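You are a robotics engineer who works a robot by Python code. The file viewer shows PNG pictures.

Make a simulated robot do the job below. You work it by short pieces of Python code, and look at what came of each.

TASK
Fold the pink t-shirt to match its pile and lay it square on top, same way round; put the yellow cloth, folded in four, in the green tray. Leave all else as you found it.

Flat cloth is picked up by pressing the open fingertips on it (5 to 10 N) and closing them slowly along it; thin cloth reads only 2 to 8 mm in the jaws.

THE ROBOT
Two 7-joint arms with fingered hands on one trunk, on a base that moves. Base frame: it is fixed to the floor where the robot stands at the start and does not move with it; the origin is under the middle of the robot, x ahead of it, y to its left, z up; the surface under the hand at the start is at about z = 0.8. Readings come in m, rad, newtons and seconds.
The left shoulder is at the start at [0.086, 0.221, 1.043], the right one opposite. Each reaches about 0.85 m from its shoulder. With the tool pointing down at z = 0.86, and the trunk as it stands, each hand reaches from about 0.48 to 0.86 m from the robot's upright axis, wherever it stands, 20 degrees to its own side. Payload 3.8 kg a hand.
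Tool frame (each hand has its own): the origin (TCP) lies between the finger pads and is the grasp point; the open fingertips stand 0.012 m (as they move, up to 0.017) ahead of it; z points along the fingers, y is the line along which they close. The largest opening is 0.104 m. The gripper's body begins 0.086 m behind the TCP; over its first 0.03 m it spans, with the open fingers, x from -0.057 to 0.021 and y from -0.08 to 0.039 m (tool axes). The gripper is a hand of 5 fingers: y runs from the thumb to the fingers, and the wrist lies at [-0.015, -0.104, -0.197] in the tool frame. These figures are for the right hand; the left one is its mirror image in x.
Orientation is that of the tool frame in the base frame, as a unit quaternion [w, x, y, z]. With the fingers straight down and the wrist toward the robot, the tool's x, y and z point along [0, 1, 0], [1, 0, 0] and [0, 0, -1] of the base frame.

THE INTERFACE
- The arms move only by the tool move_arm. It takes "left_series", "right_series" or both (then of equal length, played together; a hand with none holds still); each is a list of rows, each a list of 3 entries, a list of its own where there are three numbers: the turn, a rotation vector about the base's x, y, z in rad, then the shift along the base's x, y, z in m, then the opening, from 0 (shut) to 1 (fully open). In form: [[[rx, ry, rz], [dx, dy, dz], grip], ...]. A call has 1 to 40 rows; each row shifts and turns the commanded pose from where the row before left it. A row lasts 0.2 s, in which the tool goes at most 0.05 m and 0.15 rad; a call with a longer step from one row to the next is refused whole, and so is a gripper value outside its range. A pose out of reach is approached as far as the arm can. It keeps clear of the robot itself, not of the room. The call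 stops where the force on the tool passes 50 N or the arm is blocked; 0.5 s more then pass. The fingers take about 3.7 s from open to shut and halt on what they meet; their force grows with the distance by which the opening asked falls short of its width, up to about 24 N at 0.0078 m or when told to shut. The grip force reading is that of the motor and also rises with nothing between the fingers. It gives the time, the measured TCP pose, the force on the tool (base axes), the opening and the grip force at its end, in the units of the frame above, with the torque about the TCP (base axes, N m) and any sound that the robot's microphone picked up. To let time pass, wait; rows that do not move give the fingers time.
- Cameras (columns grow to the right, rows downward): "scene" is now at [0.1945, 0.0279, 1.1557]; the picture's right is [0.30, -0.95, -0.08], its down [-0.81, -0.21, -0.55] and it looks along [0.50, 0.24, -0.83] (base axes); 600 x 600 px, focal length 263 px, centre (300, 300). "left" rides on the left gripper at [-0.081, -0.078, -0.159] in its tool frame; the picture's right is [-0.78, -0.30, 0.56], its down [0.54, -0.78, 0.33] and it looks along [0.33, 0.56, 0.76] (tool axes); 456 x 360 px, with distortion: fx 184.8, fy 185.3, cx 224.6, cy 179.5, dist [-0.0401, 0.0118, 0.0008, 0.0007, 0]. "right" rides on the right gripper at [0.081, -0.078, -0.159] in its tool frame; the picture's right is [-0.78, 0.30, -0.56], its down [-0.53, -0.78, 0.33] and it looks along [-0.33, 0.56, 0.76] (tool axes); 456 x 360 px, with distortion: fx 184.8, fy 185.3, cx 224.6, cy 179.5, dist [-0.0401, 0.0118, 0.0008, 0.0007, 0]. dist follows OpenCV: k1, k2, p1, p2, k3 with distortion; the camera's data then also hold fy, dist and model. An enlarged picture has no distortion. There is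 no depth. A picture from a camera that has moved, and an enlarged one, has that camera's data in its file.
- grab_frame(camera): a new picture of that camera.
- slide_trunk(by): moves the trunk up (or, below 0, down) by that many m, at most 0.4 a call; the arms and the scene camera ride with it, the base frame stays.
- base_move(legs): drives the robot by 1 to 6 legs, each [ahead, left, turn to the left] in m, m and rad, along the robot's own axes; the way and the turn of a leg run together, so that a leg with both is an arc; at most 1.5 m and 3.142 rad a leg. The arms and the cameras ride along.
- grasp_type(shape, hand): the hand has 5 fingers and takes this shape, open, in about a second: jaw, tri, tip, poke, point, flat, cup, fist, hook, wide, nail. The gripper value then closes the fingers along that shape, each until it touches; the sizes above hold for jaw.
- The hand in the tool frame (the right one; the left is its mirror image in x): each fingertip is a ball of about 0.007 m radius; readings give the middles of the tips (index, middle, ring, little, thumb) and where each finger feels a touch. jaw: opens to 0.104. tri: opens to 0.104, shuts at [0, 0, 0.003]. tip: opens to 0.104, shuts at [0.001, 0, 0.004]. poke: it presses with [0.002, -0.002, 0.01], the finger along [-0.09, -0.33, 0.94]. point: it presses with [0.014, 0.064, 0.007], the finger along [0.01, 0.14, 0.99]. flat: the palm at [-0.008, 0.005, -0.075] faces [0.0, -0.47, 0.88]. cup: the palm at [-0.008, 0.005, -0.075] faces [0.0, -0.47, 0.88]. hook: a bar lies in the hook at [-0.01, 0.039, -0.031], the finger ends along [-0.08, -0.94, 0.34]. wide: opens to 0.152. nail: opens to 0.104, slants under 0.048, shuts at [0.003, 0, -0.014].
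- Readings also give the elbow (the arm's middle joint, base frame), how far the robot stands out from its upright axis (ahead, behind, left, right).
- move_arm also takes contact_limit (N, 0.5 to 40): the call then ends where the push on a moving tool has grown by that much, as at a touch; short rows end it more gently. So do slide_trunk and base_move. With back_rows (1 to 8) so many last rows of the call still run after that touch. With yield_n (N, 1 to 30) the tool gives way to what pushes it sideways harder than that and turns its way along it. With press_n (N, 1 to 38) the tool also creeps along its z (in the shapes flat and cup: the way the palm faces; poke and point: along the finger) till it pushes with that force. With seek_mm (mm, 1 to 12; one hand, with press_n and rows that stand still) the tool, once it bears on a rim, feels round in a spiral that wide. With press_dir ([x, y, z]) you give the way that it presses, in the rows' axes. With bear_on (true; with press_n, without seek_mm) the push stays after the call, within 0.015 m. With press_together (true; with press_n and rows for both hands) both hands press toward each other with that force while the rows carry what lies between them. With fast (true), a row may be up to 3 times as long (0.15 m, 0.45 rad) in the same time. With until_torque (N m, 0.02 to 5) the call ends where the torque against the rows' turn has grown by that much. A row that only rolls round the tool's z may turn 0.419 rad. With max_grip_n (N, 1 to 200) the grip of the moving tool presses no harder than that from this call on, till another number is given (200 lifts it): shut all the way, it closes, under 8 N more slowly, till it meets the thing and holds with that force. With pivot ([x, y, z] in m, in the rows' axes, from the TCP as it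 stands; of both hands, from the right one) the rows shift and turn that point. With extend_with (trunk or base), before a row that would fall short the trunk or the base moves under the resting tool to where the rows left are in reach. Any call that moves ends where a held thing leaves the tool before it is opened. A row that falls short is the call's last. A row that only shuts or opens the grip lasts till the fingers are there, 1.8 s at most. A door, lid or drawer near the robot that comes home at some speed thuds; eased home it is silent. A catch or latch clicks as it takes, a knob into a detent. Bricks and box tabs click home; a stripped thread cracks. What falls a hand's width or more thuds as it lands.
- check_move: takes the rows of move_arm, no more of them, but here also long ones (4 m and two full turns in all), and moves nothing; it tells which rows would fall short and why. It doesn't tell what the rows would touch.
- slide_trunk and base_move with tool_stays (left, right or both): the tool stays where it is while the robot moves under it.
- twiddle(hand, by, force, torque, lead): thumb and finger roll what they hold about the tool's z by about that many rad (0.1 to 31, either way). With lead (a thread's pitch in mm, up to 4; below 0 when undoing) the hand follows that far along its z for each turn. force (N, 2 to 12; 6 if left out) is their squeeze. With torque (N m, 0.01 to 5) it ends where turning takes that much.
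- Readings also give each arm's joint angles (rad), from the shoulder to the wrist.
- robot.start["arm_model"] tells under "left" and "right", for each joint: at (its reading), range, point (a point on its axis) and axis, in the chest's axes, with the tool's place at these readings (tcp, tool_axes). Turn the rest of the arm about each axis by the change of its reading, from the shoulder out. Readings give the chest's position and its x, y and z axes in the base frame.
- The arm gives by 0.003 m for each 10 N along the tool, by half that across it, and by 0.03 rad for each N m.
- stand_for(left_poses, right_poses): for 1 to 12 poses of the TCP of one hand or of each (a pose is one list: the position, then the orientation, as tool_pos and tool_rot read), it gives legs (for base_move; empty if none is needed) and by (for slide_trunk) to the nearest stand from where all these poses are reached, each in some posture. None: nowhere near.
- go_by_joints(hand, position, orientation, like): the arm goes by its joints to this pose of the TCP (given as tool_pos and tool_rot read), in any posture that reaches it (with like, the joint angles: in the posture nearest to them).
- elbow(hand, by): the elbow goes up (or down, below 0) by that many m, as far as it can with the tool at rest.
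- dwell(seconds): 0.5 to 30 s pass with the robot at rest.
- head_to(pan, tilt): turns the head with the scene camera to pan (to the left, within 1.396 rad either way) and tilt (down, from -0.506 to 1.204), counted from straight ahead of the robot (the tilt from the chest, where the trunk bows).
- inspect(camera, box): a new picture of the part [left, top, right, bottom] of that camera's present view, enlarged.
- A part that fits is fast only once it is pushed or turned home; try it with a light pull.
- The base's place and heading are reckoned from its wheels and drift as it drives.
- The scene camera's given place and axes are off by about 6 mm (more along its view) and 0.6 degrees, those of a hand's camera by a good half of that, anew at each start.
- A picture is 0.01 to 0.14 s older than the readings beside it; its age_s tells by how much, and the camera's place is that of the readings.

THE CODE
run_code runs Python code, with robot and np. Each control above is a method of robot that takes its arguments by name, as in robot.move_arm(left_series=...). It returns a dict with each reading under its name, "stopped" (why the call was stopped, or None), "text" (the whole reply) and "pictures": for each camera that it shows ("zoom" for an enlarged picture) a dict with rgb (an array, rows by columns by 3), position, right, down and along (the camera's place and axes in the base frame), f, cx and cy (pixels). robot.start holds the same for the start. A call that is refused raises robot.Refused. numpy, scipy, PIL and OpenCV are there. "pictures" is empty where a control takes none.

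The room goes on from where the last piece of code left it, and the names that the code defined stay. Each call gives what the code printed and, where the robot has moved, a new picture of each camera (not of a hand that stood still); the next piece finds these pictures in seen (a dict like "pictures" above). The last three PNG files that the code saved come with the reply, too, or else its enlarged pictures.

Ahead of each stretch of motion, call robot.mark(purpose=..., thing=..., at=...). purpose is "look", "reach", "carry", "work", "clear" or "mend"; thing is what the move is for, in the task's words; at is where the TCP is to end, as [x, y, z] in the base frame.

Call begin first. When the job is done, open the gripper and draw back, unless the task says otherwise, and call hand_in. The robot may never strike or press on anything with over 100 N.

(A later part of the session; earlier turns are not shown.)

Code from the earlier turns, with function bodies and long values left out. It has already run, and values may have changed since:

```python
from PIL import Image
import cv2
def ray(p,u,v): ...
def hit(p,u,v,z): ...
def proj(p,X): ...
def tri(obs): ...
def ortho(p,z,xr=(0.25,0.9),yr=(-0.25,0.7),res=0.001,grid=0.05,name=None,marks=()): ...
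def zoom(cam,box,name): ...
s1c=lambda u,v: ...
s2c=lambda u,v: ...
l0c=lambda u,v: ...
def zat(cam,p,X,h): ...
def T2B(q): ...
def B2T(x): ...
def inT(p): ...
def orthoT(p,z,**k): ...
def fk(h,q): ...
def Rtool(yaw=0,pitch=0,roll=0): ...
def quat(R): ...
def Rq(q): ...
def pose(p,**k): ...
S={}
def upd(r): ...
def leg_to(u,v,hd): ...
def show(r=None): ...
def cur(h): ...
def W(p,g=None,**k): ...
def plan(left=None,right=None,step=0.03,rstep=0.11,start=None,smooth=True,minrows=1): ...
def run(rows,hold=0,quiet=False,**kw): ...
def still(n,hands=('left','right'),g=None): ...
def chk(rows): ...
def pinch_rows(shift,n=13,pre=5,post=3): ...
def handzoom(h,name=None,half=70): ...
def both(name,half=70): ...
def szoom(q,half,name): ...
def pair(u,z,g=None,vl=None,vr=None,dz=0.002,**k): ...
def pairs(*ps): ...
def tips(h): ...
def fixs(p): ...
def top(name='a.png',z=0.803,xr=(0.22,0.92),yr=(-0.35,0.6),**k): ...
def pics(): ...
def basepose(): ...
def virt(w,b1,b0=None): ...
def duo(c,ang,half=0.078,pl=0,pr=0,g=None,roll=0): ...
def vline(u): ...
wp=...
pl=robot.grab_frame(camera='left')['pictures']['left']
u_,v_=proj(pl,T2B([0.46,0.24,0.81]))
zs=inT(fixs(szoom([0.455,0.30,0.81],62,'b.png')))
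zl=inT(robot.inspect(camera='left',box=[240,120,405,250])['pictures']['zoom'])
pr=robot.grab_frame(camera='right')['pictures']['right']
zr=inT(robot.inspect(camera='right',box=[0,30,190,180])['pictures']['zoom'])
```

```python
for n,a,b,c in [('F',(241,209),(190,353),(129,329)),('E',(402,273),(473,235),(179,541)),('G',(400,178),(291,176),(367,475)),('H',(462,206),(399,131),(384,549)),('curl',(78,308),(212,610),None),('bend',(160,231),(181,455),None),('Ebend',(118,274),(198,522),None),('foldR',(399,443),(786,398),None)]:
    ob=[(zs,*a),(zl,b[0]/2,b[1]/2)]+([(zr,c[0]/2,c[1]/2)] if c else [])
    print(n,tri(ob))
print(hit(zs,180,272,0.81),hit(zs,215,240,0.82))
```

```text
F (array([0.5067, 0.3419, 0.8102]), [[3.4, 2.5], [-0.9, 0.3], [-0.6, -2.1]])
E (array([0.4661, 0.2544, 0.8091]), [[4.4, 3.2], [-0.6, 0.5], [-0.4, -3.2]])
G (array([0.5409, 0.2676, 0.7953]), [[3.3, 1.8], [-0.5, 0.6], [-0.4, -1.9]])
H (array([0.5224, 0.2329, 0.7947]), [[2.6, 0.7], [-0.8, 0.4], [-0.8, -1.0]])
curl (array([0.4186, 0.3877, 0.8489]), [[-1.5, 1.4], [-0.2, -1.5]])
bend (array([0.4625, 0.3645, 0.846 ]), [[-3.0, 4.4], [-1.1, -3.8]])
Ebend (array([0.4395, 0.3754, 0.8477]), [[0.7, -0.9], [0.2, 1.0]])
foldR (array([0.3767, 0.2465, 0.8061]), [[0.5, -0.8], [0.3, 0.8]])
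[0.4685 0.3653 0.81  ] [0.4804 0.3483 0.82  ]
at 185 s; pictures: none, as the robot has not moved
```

```python
kf=dict(yaw=-118,pitch=-15)
rows=plan(left=[W([0.48,0.355,0.885],0.24,**kf)],step=0.025,rstep=0.13)
chk(plan(left=[W([0.48,0.355,0.885],0.24,**kf),W([0.487,0.359,0.826],0.24,**kf),W([0.47,0.42,0.88],yaw=-40)],step=0.025))
robot.mark(purpose='reach',thing='yellow cloth, left corner',at=list(T2B([0.487,0.359,0.826])))
r=run(rows)
zl2=inT(handzoom('left',half=80)); Image.fromarray(zl2['rgb']).resize((912,720),Image.BICUBIC).save('a.png')
def overlay(p,pts,name,scale=1,r=0.007):
    im=cv2.resize(p['rgb'],None,fx=scale,fy=scale,interpolation=cv2.INTER_CUBIC)
    for t in pts:
        u,v=proj(p,t); cv2.circle(im,(int(u*scale),int(v*scale)),max(2,int(scale*r*p['f']/((t-p['position'])@p['along']))),(255,0,0),1)
    Image.fromarray(im).save(name)
def tipsat(h,w): return w[0]+np.array(S[h+'_fingertips'])@w[1].T
tp=tipsat('left',W([0.487,0.359,0.826],**kf))[[0,1,2,4]]
overlay(zl2,tp,'a.png',2); overlay(zs,tp,'b.png'); overlay(zl,tp,'c.png',2)
```

```text
every row is in reach
left fingertips at the last pose, as now bent (base frame): [[0.413, 0.474, 0.876], [0.421, 0.488, 0.876], [0.43, 0.503, 0.88], [0.439, 0.515, 0.892], [0.376, 0.502, 0.877]]
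rows 15
stopped: None t 188.5
left T [0.4802 0.3549 0.8839] F [-0.1, 0.3, 0.0] open 0.0242 gf 0.1 q [1.255, 0.745, -1.145, 1.335, 1.628, -1.6, -1.522] elbow [0.22 0.53 1.1 ]
right T [ 0.4685 -0.0215  1.029 ] F [0.1, 0.0, 0.0] open 0.0316 gf 0.1 q [0.867, 0.852, -0.571, 2.154, 0.831, -1.403, 0.548] elbow [ 0.15 -0.3   1.05]
["left joints allow a turn about the tool's z of: [1.745, -2.967]"]
at 189 s; pictures: scene, left, a.png, b.png, c.png
```

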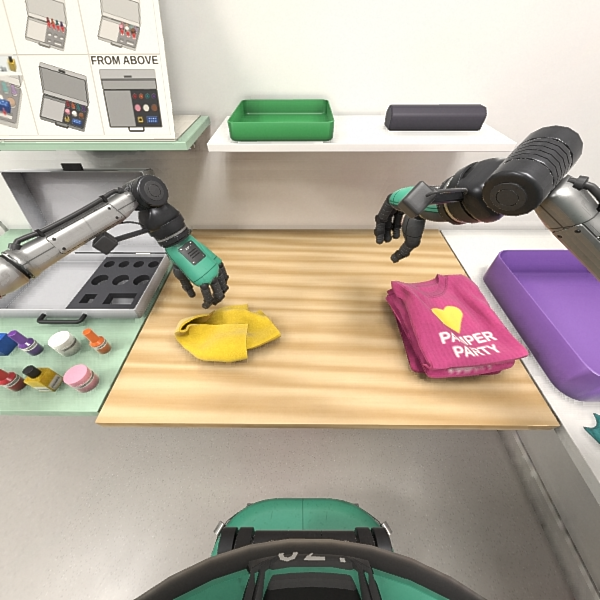

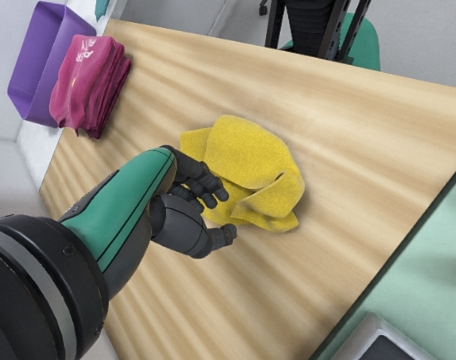

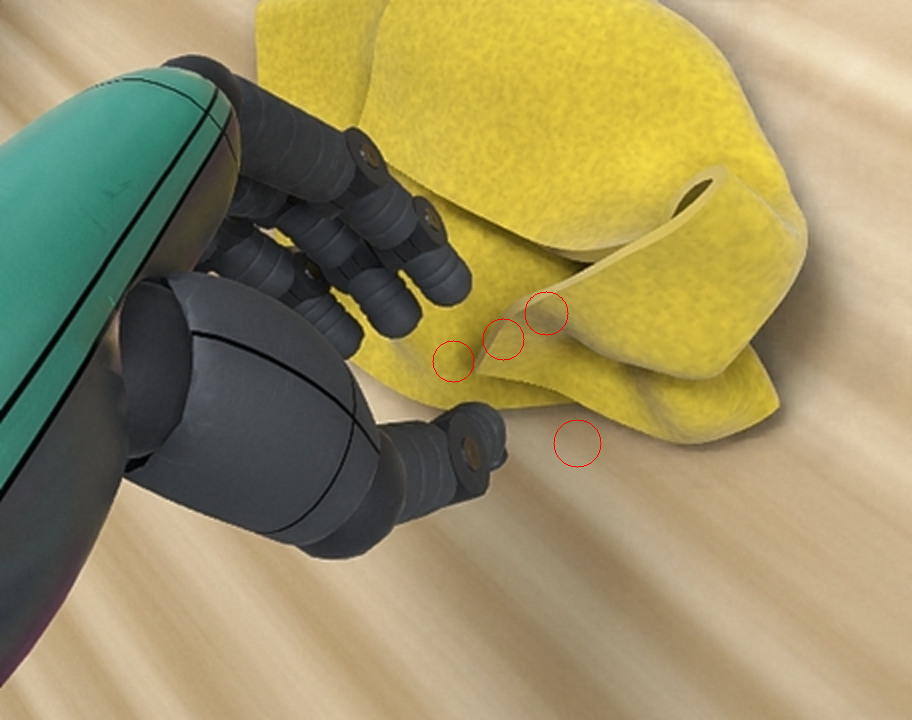

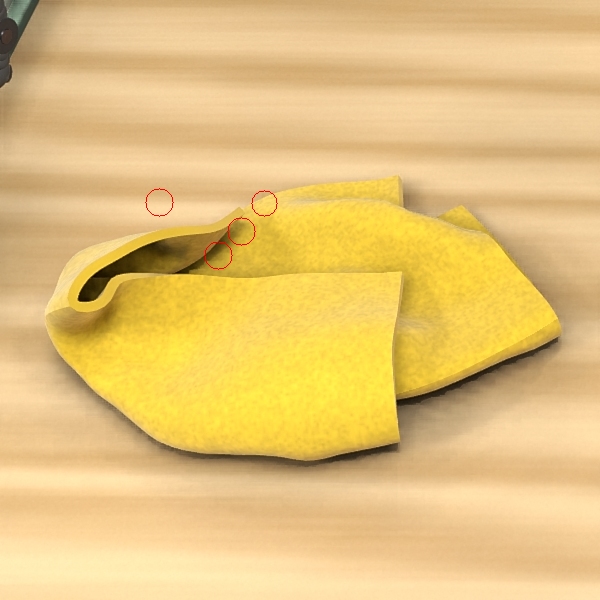

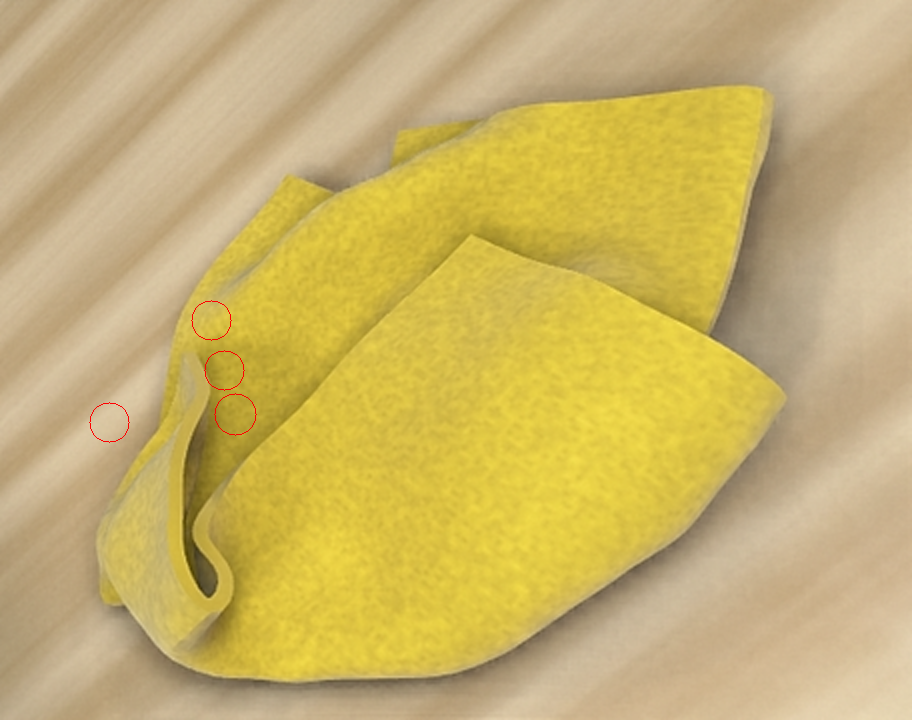

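```python
print(tri([(zs,241,209),(zl2,478/2,374/2),(zl,95,176.5)]), tri([(zs,215,225),(zl2,520/2,310/2),(zl,203/2,392/2)]))
r=run(plan(left=[W([0.478,0.354,0.845],0.24,**kf),W([0.482,0.358,0.826],0.24,**kf)],step=0.012),contact_limit=3,quiet=True)
robot.mark(purpose='work',thing='yellow cloth: pinch the left corner',at=list(T2B([0.482,0.358,0.826])))
r=run(plan(left=[W([0.482,0.358,0.826],0.0,**kf)],minrows=7),hold=3)
zl2=inT(handzoom('left',half=80)); Image.fromarray(zl2['rgb']).resize((912,720),Image.BICUBIC).save('a.png'); szoom([0.455,0.30,0.81],62,'b.png');
```

```text
(array([0.4996, 0.3396, 0.8219]), [[-0.7, -1.5], [3.0, 0.1], [1.4, -2.2]]) (array([0.4745, 0.3451, 0.8376]), [[-5.5, 1.8], [-1.5, 2.9], [3.9, -1.8]])
rows 10
stopped: None t 194.5
left T [0.482  0.3581 0.8261] F [-0.2, 0.4, -0.2] open 0.0035 gf 23.9 q [1.175, 0.709, -1.166, 1.255, 1.576, -1.515, -1.592] elbow [0.22 0.52 1.08]
right T [ 0.4682 -0.0212  1.0293] F [0.3, -0.3, 0.0] open 0.0316 gf 0.1 q [0.867, 0.852, -0.571, 2.154, 0.833, -1.403, 0.548] elbow [ 0.15 -0.3   1.05]
["left joints allow a turn about the tool's z of: [1.745, -4.189]"]
at 195 s; pictures: scene, left, a.png, b.png
```

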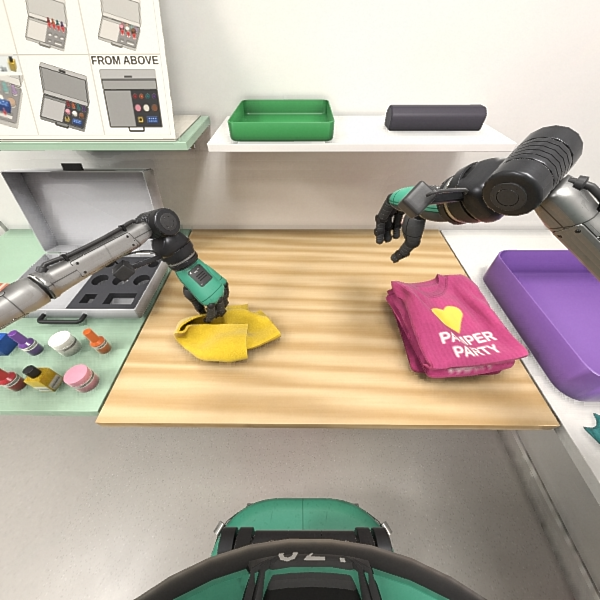

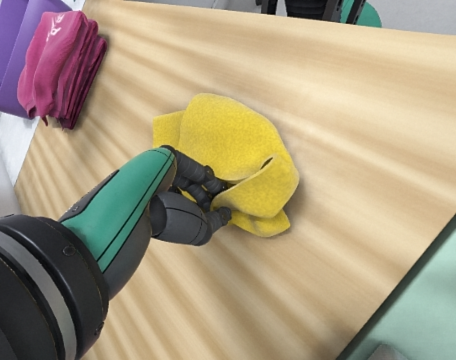

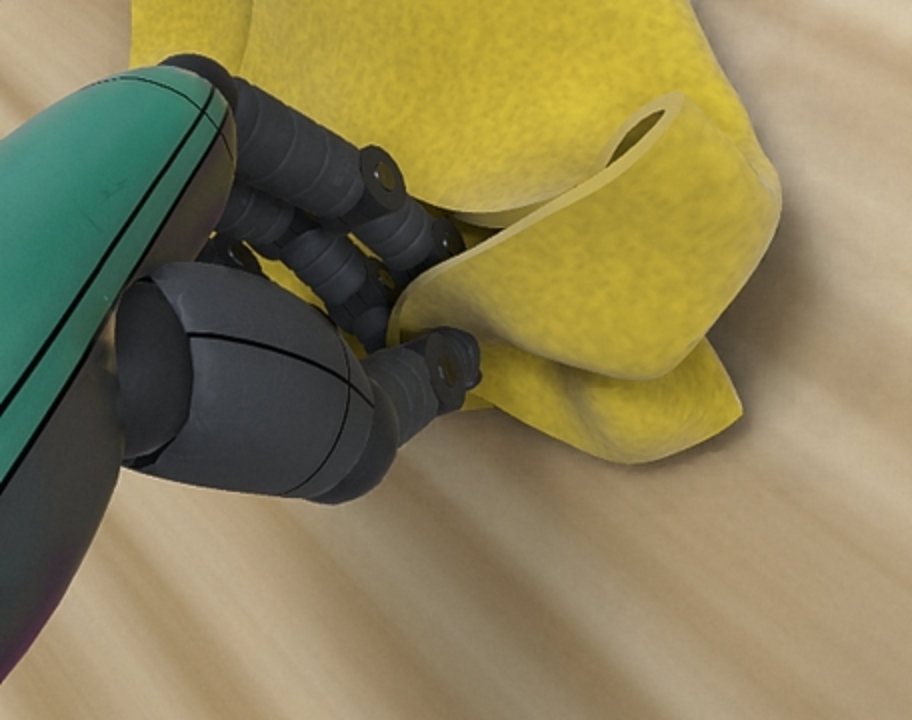

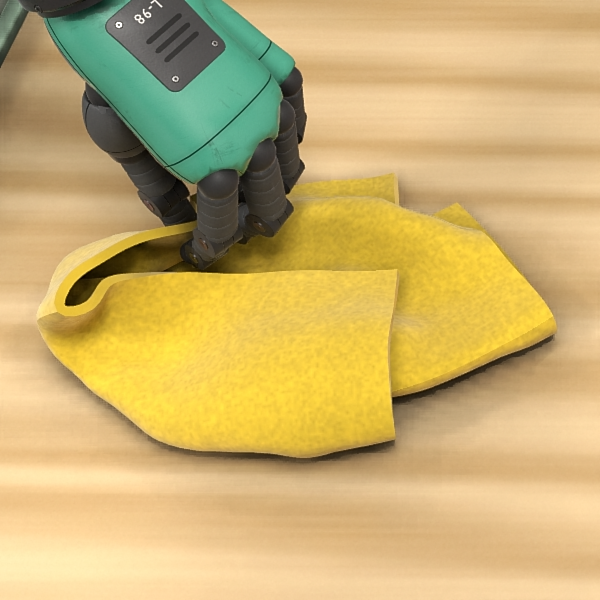

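```python
rows=plan(left=[W([0.482,0.40,0.86],yaw=-85,pitch=-8),W([0.445,0.455,0.875],yaw=-25,pitch=5)],
          right=[W([0.46,0.10,0.97],0.26,yaw=5,pitch=5),W([0.455,0.235,0.90],0.26,yaw=15)],step=0.025,rstep=0.11)
chk(rows)
robot.mark(purpose='reach',thing='yellow cloth, right corner',at=list(T2B([0.452,0.275,0.82])))
r=run(rows)
zs=inT(fixs(szoom([0.455,0.33,0.81],70,'b.png')))
Q=pics()
Image.fromarray(np.hstack([ortho(Q[c],0.816,xr=(0.33,0.6),yr=(0.15,0.5),res=0.0006) for c in ('left','right')])).save('c.png')
```

```text
every row is in reach
left fingertips at the last pose, as now bent (base frame): [[0.373, 0.508, 0.872], [0.375, 0.529, 0.874], [0.377, 0.546, 0.875], [0.383, 0.56, 0.888], [0.363, 0.519, 0.875]]
right fingertips at the last pose, as now bent (base frame): [[0.428, 0.32, 0.896], [0.436, 0.305, 0.897], [0.443, 0.29, 0.9], [0.451, 0.278, 0.912], [0.39, 0.296, 0.897]]
rows 16
stopped: None t 198.3
left T [0.4447 0.4547 0.8754] F [-0.2, 0.1, 0.0] open 0.0023 gf 24.2 q [0.805, 1.477, -1.005, 1.96, 1.318, -0.578, 0.093] elbow [0.05 0.64 1.15]
right T [0.4549 0.236  0.9   ] F [0.0, 0.3, 0.0] open 0.0269 gf 0.2 q [0.988, 0.11, -1.093, 1.649, 0.342, -1.525, 0.887] elbow [ 0.23 -0.09  1.  ]
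["left joints allow a turn about the tool's z of: [2.967, -2.793]", "right joints allow a turn about the tool's z of: [1.571, -2.269]"]
at 198 s; pictures: scene, right, left, b.png, c.png
```

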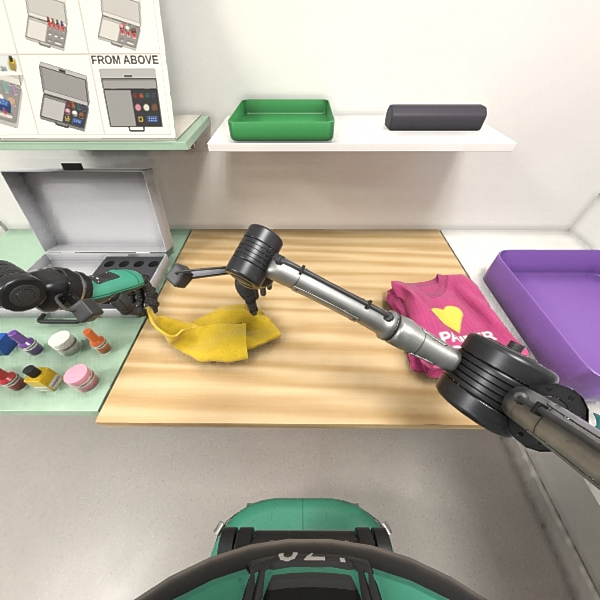

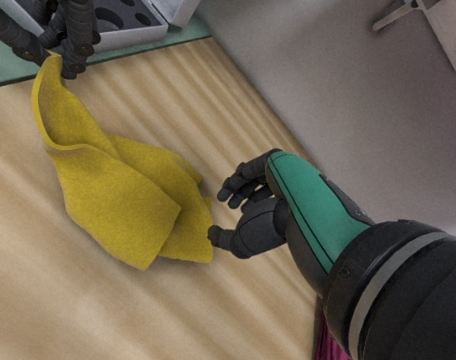

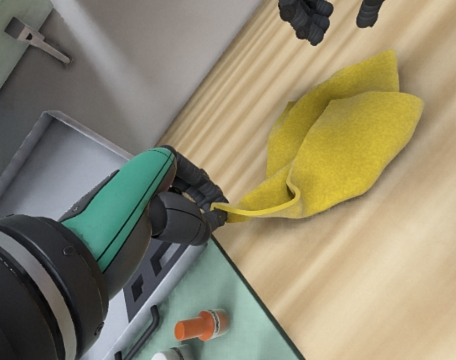

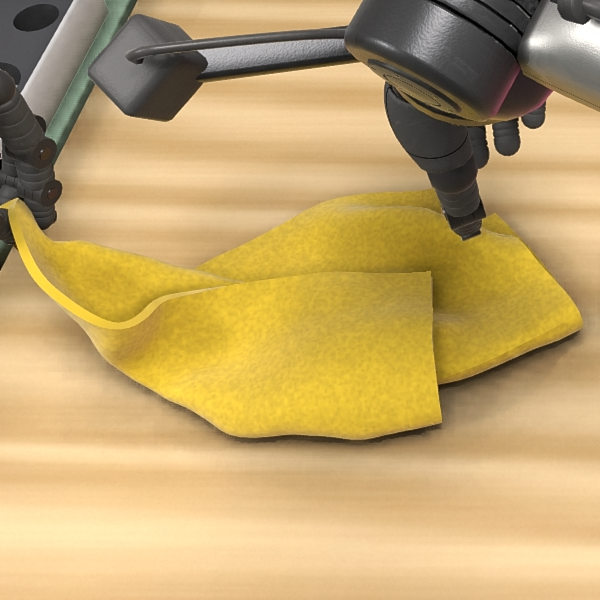

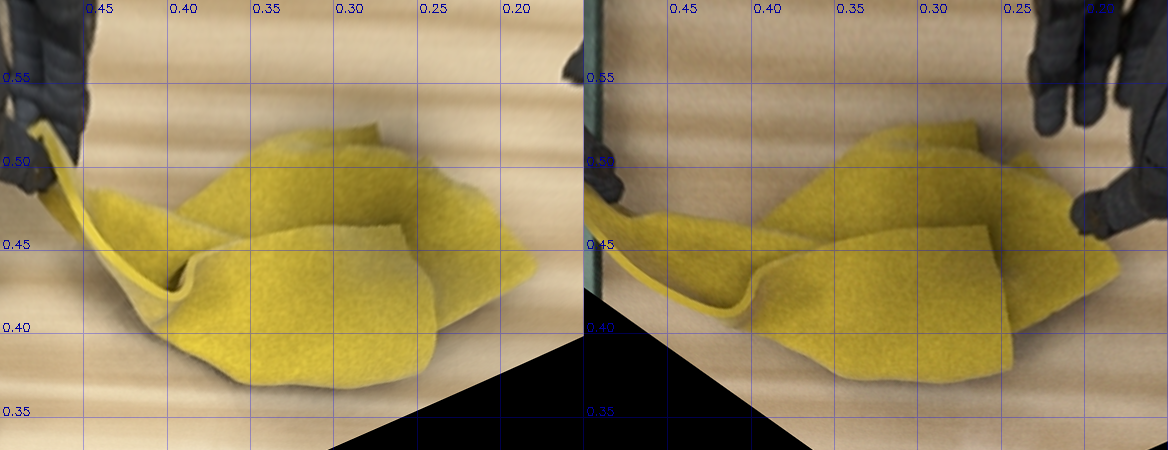

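```python
ke=dict(yaw=10)
r=run(plan(right=[W([0.443,0.270,0.855],0.26,**ke),W([0.440,0.276,0.829],0.26,**ke)],step=0.018),quiet=True)
robot.mark(purpose='work',thing='yellow cloth: pinch the right corner',at=list(T2B([0.453,0.278,0.822])))
r=run(pinch_rows({'right':[0.012,0.002,0]},n=9,pre=6),press_n=4)
zs=inT(fixs(szoom([0.455,0.33,0.81],70,'b.png'))); z=handzoom('right',half=80); Image.fromarray(z['rgb']).resize((912,720),Image.BICUBIC).save('a.png')
```

```text
rows 18
stopped: None t 203.9
left T [0.4446 0.4549 0.8751] F [-0.2, 0.3, 0.1] open 0.0023 gf 23.9 q [0.806, 1.478, -1.005, 1.96, 1.323, -0.579, 0.087] elbow [0.05 0.64 1.15]
right T [0.4518 0.2775 0.825 ] F [-0.2, 0.8, 3.0] open 0.0031 gf 24.4 q [0.927, -0.019, -1.199, 1.419, 0.204, -1.4, 1.033] elbow [ 0.22 -0.05  0.99]
["right joints allow a turn about the tool's z of: [0.698, -1.92]"]
at 204 s; pictures: scene, right, b.png, a.png
```

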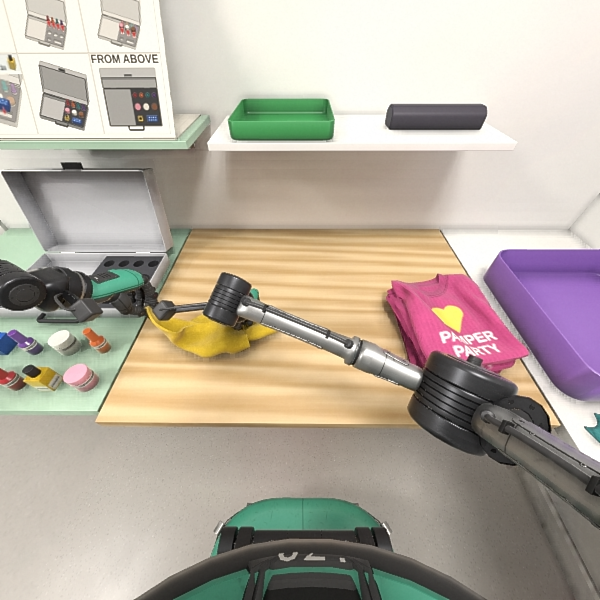

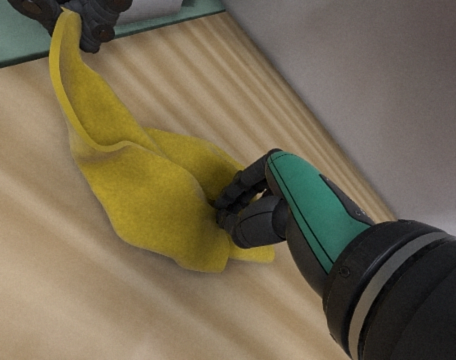

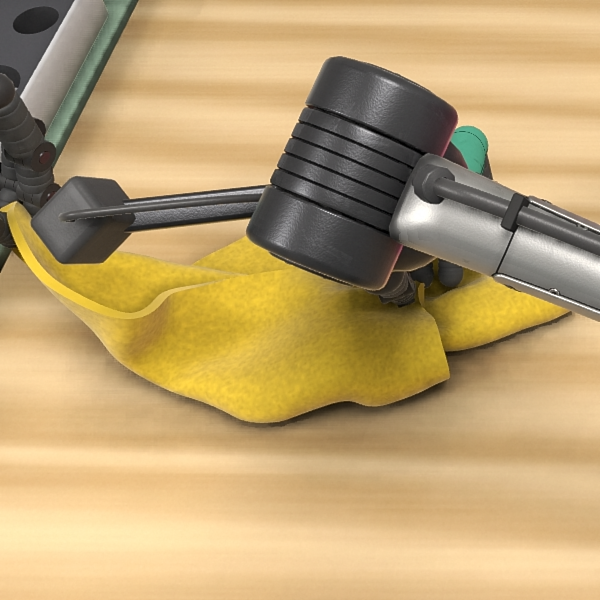

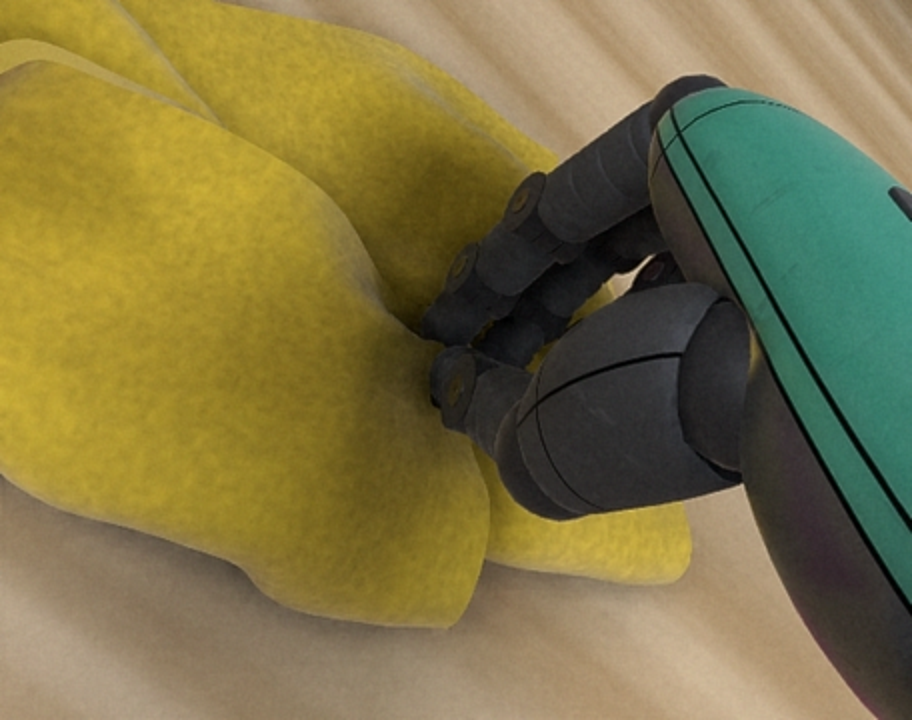

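```python
robot.mark(purpose='work',thing='yellow cloth: spread it by two corners',at=list(T2B([0.45,0.25,0.89])))
r=run(plan(left=[W([0.447,0.45,0.885],yaw=-22,pitch=5),W([0.45,0.445,0.90],yaw=-18,pitch=5)],right=[W([0.452,0.273,0.85],yaw=10),W([0.45,0.245,0.895],yaw=12,pitch=5)],step=0.014))
zs=inT(fixs(szoom([0.455,0.33,0.84],80,'b.png'))); z=handzoom('right',half=80); Image.fromarray(z['rgb']).resize((912,720),Image.BICUBIC).save('a.png')
```

```text
rows 6
stopped: None t 205.9
left T [0.4508 0.4447 0.8999] F [-0.2, -0.1, -0.2] open 0.002 gf 24.1 q [0.841, 1.461, -0.965, 2.026, 1.136, -0.705, 0.387] elbow [0.05 0.64 1.15]
right T [0.4508 0.2445 0.893 ] F [0.1, 0.0, -0.2] open 0.0 gf 24.0 q [0.951, 0.105, -1.134, 1.686, 0.218, -1.51, 0.984] elbow [ 0.22 -0.09  0.99]
["left joints allow a turn about the tool's z of: [3.142, -2.618]", "right joints allow a turn about the tool's z of: [0.873, -2.443]"]
at 206 s; pictures: scene, right, left, b.png, a.png
```

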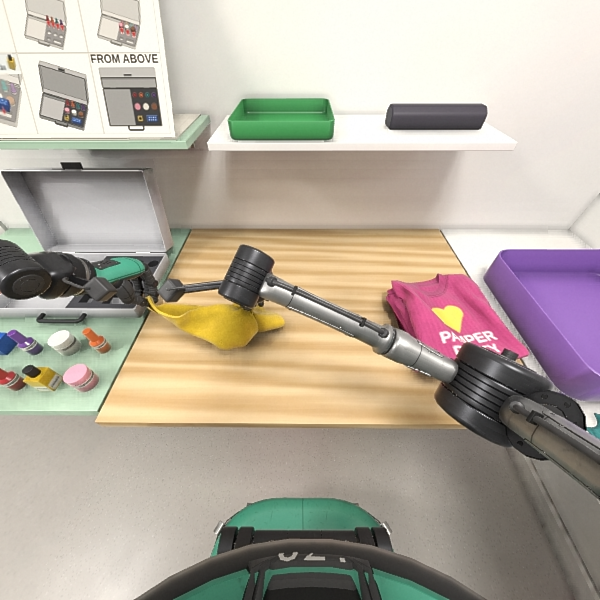

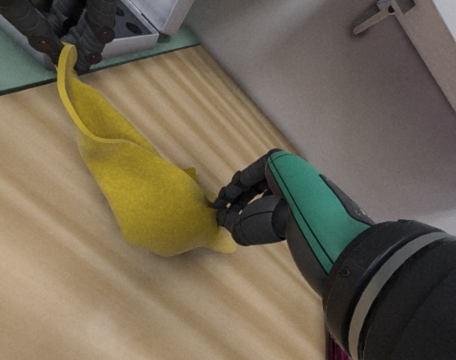

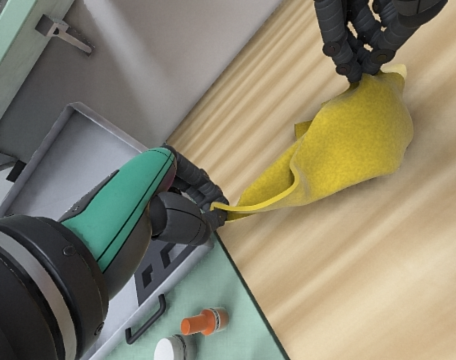

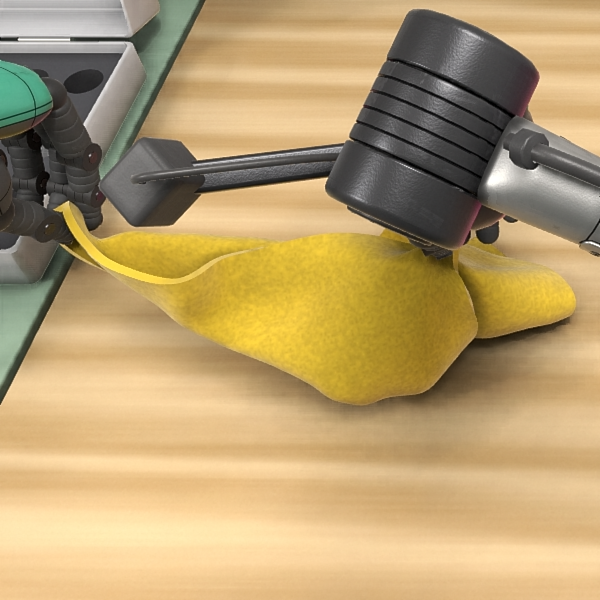

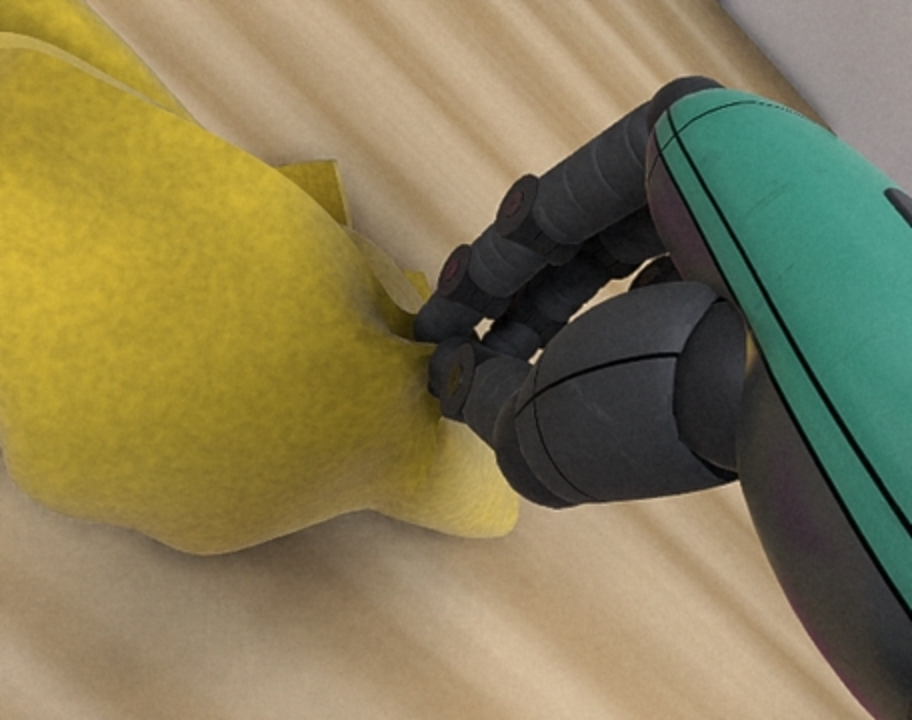

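```python
rows=plan(left=[W([0.47,0.41,0.98],yaw=-15,pitch=5),W([0.53,0.335,1.085],yaw=-12,pitch=10,roll=-8)],right=[W([0.47,0.205,0.98],yaw=12,pitch=5),W([0.53,0.125,1.087],yaw=12,pitch=10,roll=8)],step=0.018)
chk(rows)
r=run(rows)
zs=inT(fixs(szoom([0.53,0.23,0.96],110,'b.png')))
```

```text
every row is in reach
left fingertips at the last pose, as now bent (base frame): [[0.48, 0.412, 1.083], [0.474, 0.426, 1.082], [0.473, 0.443, 1.081], [0.475, 0.46, 1.092], [0.468, 0.418, 1.084]]
right fingertips at the last pose, as now bent (base frame): [[0.508, 0.218, 1.086], [0.513, 0.201, 1.083], [0.515, 0.184, 1.084], [0.52, 0.169, 1.094], [0.502, 0.208, 1.087]]
rows 14
stopped: None t 209.3
left T [0.5296 0.3336 1.0854] F [0.1, 0.1, -0.1] open 0.002 gf 24.0 q [1.269, 1.016, -0.84, 1.876, 1.15, -1.223, 0.583] elbow [0.17 0.59 1.13]
right T [0.5299 0.124  1.0872] F [0.1, 0.8, -0.2] open 0.0 gf 23.8 q [1.185, 0.323, -0.737, 1.768, 0.616, -1.569, 0.721] elbow [ 0.26 -0.16  1.06]
["left joints allow a turn about the tool's z of: [2.269, -2.967]", "right joints allow a turn about the tool's z of: [2.269, -2.269]"]
at 210 s; pictures: scene, right, left, b.png
```

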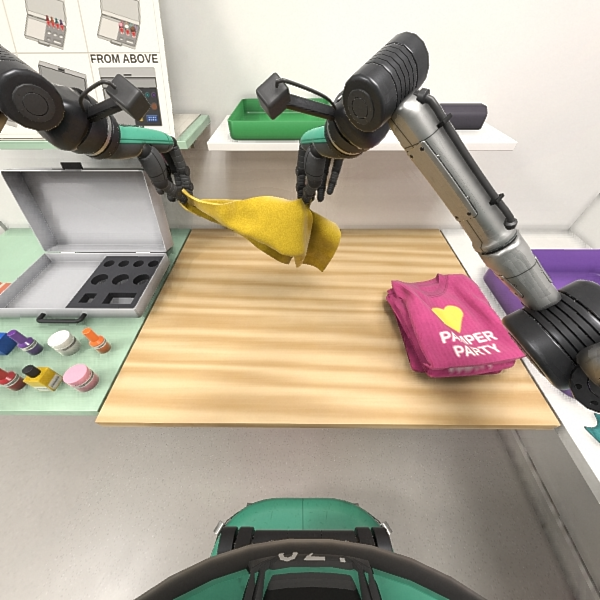

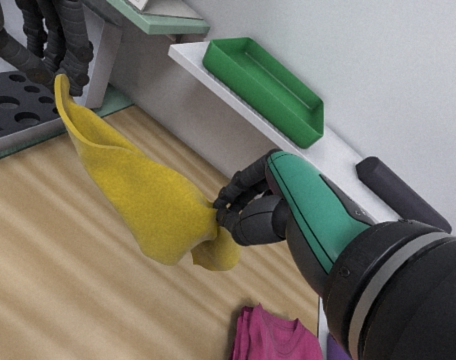

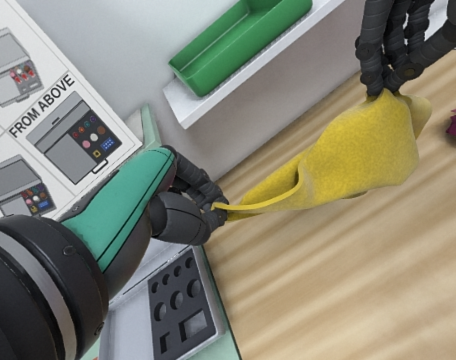

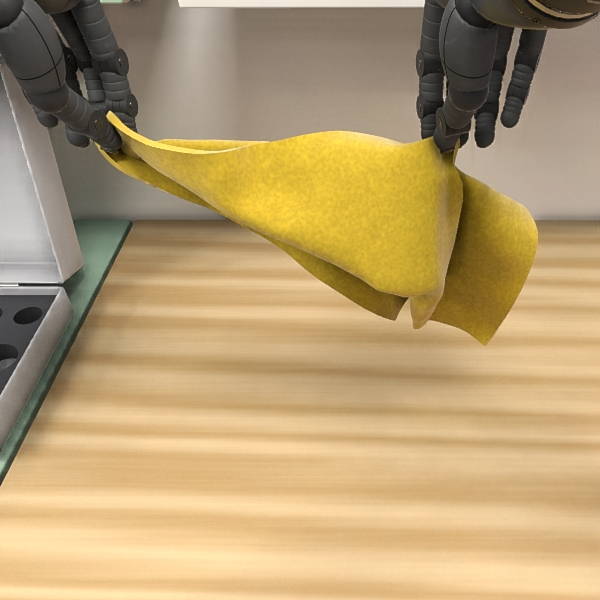

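```python
robot.mark(purpose='mend',thing='yellow cloth: let go of the double catch',at=list(T2B([0.47,0.06,1.03])))
rows=plan(left=[W([0.53,0.325,1.12],yaw=-14,pitch=12,roll=-8),W([0.525,0.315,1.16],yaw=-16,pitch=15,roll=-5),W([0.52,0.30,1.175],yaw=-18,pitch=18,roll=0)],
          right=[W([0.53,0.125,1.07],0.18,yaw=12,pitch=10,roll=8),W([0.53,0.115,1.075],0.45,yaw=12,pitch=10,roll=8),W([0.49,0.04,1.06],0.6,yaw=20,pitch=15,roll=5)],step=0.025)
r=run(rows,hold=3)
zs=inT(fixs(szoom([0.52,0.28,0.99],110,'b.png')))
```

```text
rows 15
stopped: None t 213.2
left T [0.5195 0.3007 1.1744] F [-0.1, -0.2, -0.1] open 0.002 gf 24.0 q [1.428, 0.929, -0.81, 1.936, 1.087, -1.335, 0.557] elbow [0.19 0.58 1.15]
right T [0.4895 0.0413 1.0603] F [0.1, -0.4, -0.3] open 0.0616 gf 0.0 q [0.939, 0.658, -0.588, 2.077, 0.771, -1.396, 0.559] elbow [ 0.19 -0.25  1.03]
["left joints allow a turn about the tool's z of: [2.967, -2.967]", "right joints allow a turn about the tool's z of: [2.269, -3.491]"]
at 214 s; pictures: scene, right, left, b.png
```

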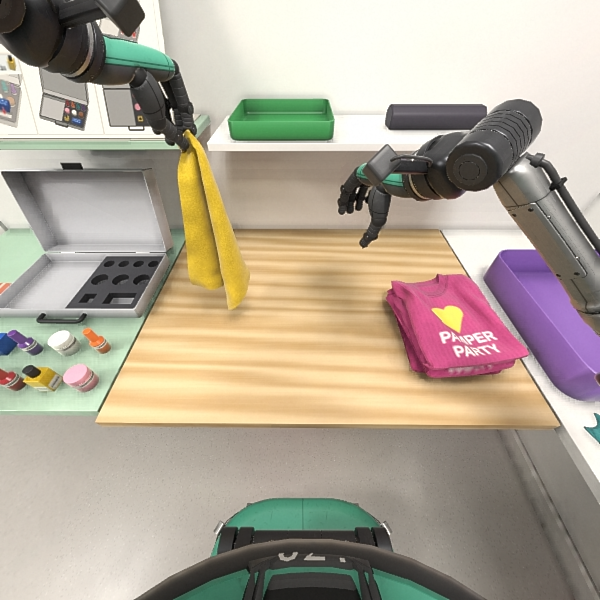

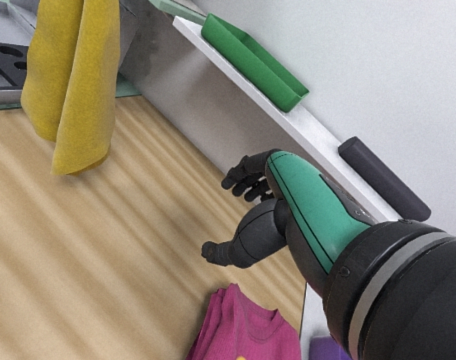

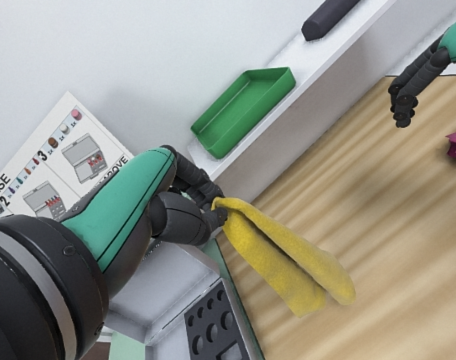

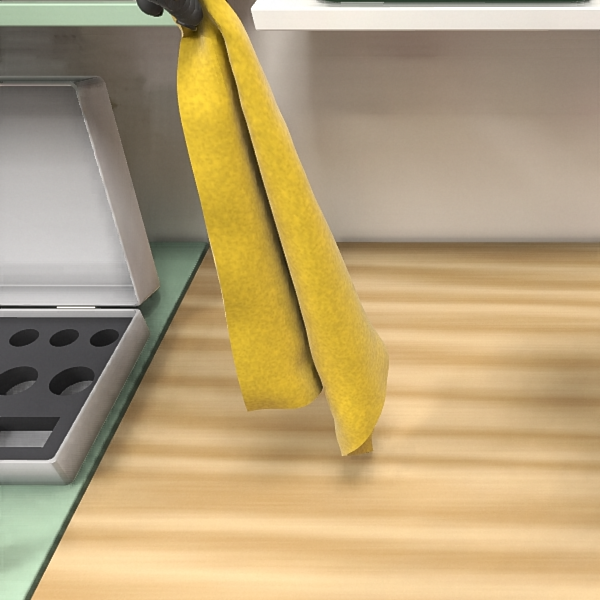

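```python
zs=inT(fixs(szoom([0.50,0.28,0.90],48,'b.png')))
zr=inT(robot.inspect(camera='right',box=[0,70,152,190])['pictures']['zoom']); Image.fromarray(zr['rgb']).resize((912,720),Image.BICUBIC).save('a.png')
zl=inT(robot.inspect(camera='left',box=[200,185,377,325])['pictures']['zoom']); Image.fromarray(zl['rgb']).resize((912,720),Image.BICUBIC).save('c.png')
print(zs['position'],zr['position'],zl['position'])
```

```text
[0.0914 0.1339 1.308 ] [0.3545 0.0628 1.1995] [0.3768 0.2627 1.3014]
at 218 s; pictures: b.png, a.png, c.png
```

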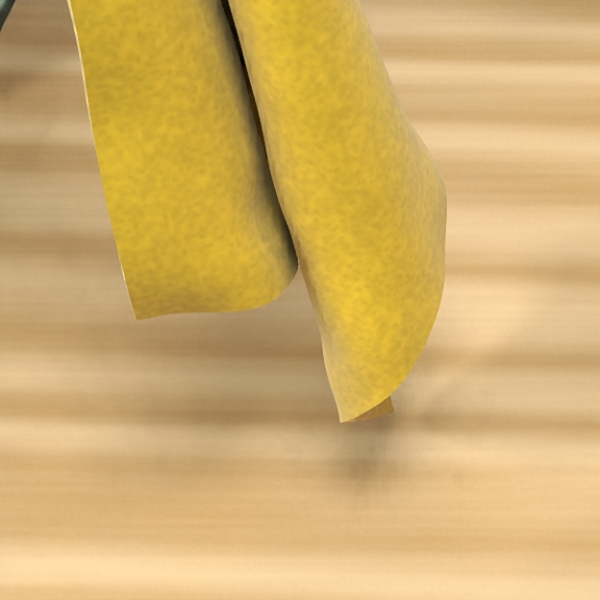

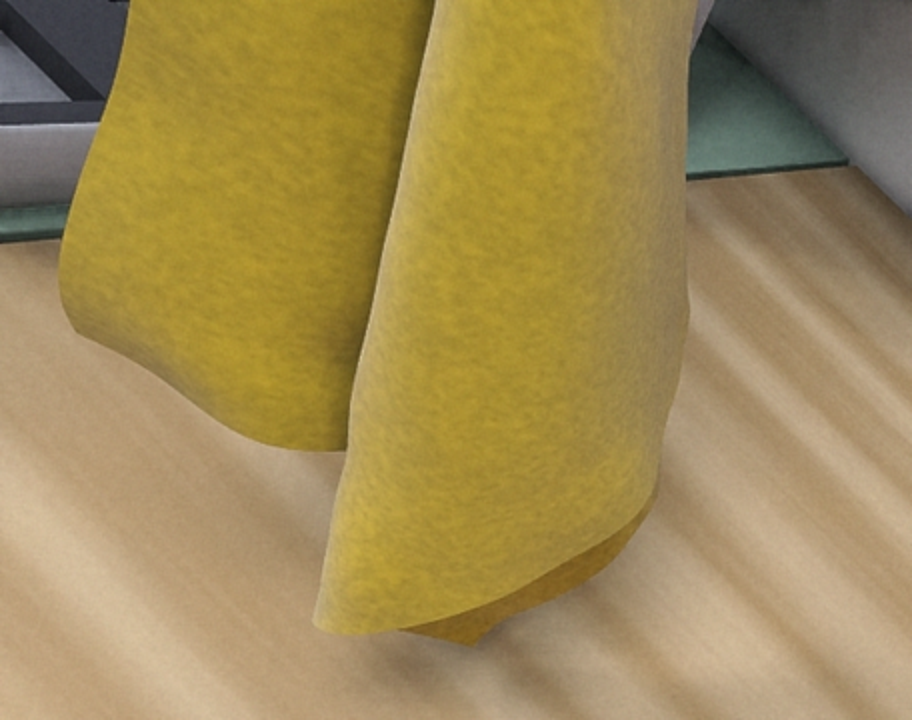

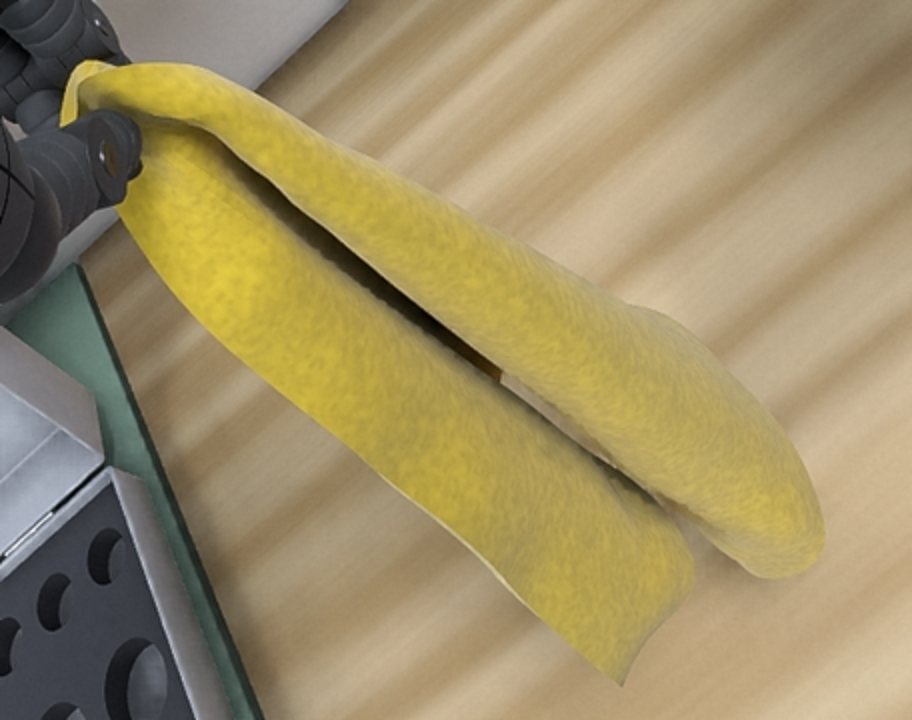

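```python
for n,a,b,c in [('G',(137,319),(623,686),(78,332)),('Gfold',(298,268),(692,575),None),('lobe',(341,421),(790,577),(318,627)),('H',(393,412),None,(474,645)),('E?',(446,205),(640,305),(688,312)),('E2',(446,205),None,(657,488))]:
    ob=[(zs,*a)]+([(zl,b[0]/2,b[1]/2)] if b else [])+([(zr,c[0]/2,c[1]/2)] if c else [])
    print(n,tri(ob))
# G's side edge and bottom edge
for a in [(100,160),(74,10),(200,313),(260,306)]:
    d=ray(zs,*a); print(a,[ (np.round(zs['position']+d*t,3).tolist(),(2*proj(zl,zs['position']+d*t)).round().tolist(),(2*proj(zr,zs['position']+d*t)).round().tolist()) for t in (0.52,0.55,0.58,0.61)])
```

```text
G (array([0.4611, 0.3296, 0.9251]), [[-17.2, -0.7], [7.8, 1.0], [12.3, 1.3]])
Gfold (array([0.4755, 0.2841, 0.9296]), [[-32.2, 8.3], [6.9, -16.2]])
lobe (array([0.4703, 0.273 , 0.8632]), [[-7.8, -1.5], [2.5, 0.0], [3.5, 1.8]])
H (array([0.5056, 0.2646, 0.8313]), [[-8.7, -8.7], [-0.2, 7.2]])
E? (array([0.525 , 0.2412, 0.9589]), [[-43.4, -95.2], [5.5, -2.3], [-26.2, 54.4]])
E2 (array([0.5338, 0.238 , 0.9179]), [[-14.1, -20.5], [-2.6, 14.4]])
(100, 160) [([0.461, 0.317, 0.992], [594.0, 625.0], [93.0, 129.0]), ([0.483, 0.328, 0.974], [534.0, 584.0], [200.0, 162.0]), ([0.504, 0.338, 0.955], [484.0, 551.0], [285.0, 188.0]), ([0.525, 0.349, 0.937], [444.0, 524.0], [354.0, 210.0])]
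(74, 10) [([0.487, 0.321, 1.027], [467.0, 516.0], [219.0, -42.0]), ([0.509, 0.332, 1.01], [413.0, 481.0], [319.0, 3.0]), ([0.532, 0.343, 0.994], [370.0, 454.0], [398.0, 38.0]), ([0.555, 0.354, 0.978], [334.0, 430.0], [462.0, 67.0])]
(200, 313) [([0.437, 0.292, 0.953], [787.0, 683.0], [50.0, 385.0]), ([0.456, 0.301, 0.932], [716.0, 640.0], [158.0, 401.0]), ([0.476, 0.31, 0.912], [658.0, 604.0], [244.0, 414.0]), ([0.496, 0.319, 0.891], [611.0, 575.0], [313.0, 424.0])]
(260, 306) [([0.442, 0.275, 0.95], [819.0, 624.0], [141.0, 442.0]), ([0.462, 0.283, 0.93], [747.0, 585.0], [241.0, 454.0]), ([0.482, 0.292, 0.909], [689.0, 552.0], [320.0, 463.0]), ([0.502, 0.3, 0.889], [641.0, 525.0], [385.0, 471.0])]
at 218 s; pictures: none, as the robot has not moved
```

```python
rows=plan(left=[W([0.50,0.15,1.155],yaw=-100,pitch=10)],right=[W([0.42,-0.10,1.03],0.34,yaw=10,pitch=10)],step=0.02,rstep=0.075)
chk(rows)
robot.mark(purpose='mend',thing='yellow cloth: lay a second corner free',at=list(T2B([0.48,0.43,0.86])))
r=run(rows)
r=upd(robot.dwell(seconds=1.0))
zs=inT(fixs(szoom([0.50,0.15,0.97],110,'b.png')))
```

```text
every row is in reach
left fingertips at the last pose, as now bent (base frame): [[0.467, 0.217, 1.152], [0.481, 0.223, 1.153], [0.498, 0.226, 1.155], [0.513, 0.226, 1.167], [0.472, 0.23, 1.154]]
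right fingertips at the last pose, as now bent (base frame): [[0.465, -0.012, 1.033], [0.47, -0.028, 1.033], [0.476, -0.044, 1.036], [0.481, -0.058, 1.049], [0.395, -0.043, 1.02]]
rows 20
stopped: None t 225.7
left T [0.5011 0.1499 1.1545] F [-0.2, 0.2, -0.3] open 0.0016 gf 23.4 q [1.578, 0.297, -0.819, 1.056, 1.813, -1.682, -0.904] elbow [0.29 0.42 1.17]
right T [ 0.4201 -0.0994  1.0304] F [0.4, 0.2, 0.1] open 0.0355 gf 0.1 q [0.524, 1.127, -0.222, 2.342, 0.925, -1.354, 0.632] elbow [ 0.07 -0.35  1.07]
["left joints allow a turn about the tool's z of: [0.524, -3.316]", "right joints allow a turn about the tool's z of: [2.094, -3.665]"]
at 227 s; pictures: scene, right, left, b.png
```

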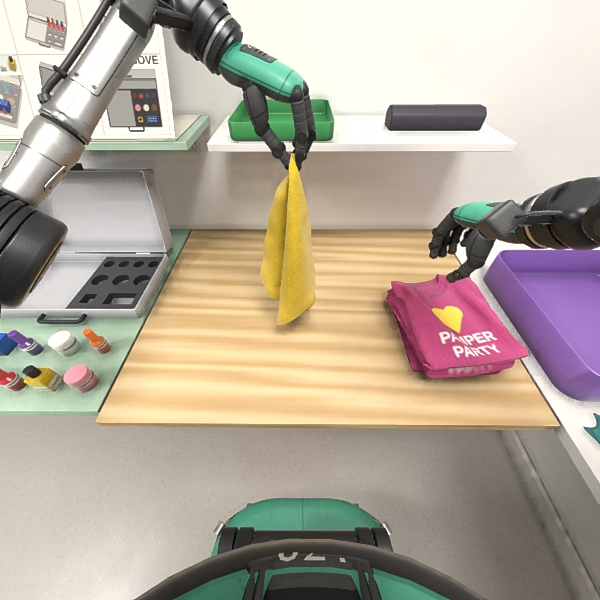

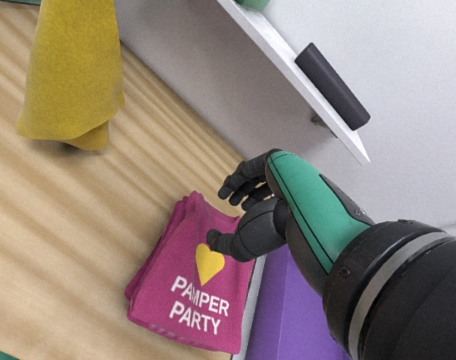

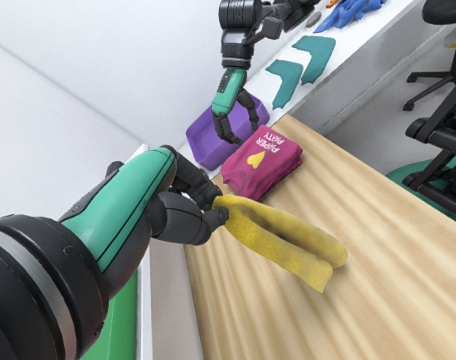

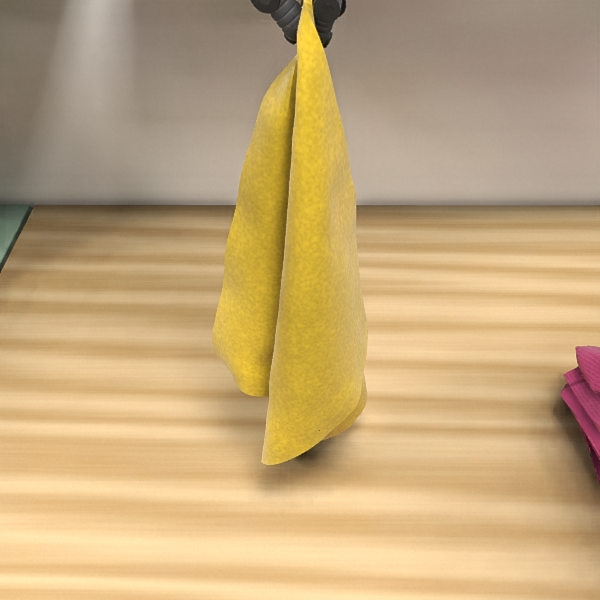

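```python
zs=inT(fixs(szoom([0.50,0.15,0.90],55,'b.png')))
zr=inT(robot.inspect(camera='right',box=[0,30,177,170])['pictures']['zoom']); Image.fromarray(zr['rgb']).resize((912,720),Image.BICUBIC).save('a.png')
zl=inT(robot.inspect(camera='left',box=[200,175,377,315])['pictures']['zoom']); Image.fromarray(zl['rgb']).resize((912,720),Image.BICUBIC).save('c.png')
print(zs['position'],zr['position'],zl['position'])
```

```text
[0.0911 0.1338 1.3087] [ 0.3022 -0.0386  1.1731] [0.4391 0.2677 1.2972]
at 229 s; pictures: b.png, a.png, c.png
```

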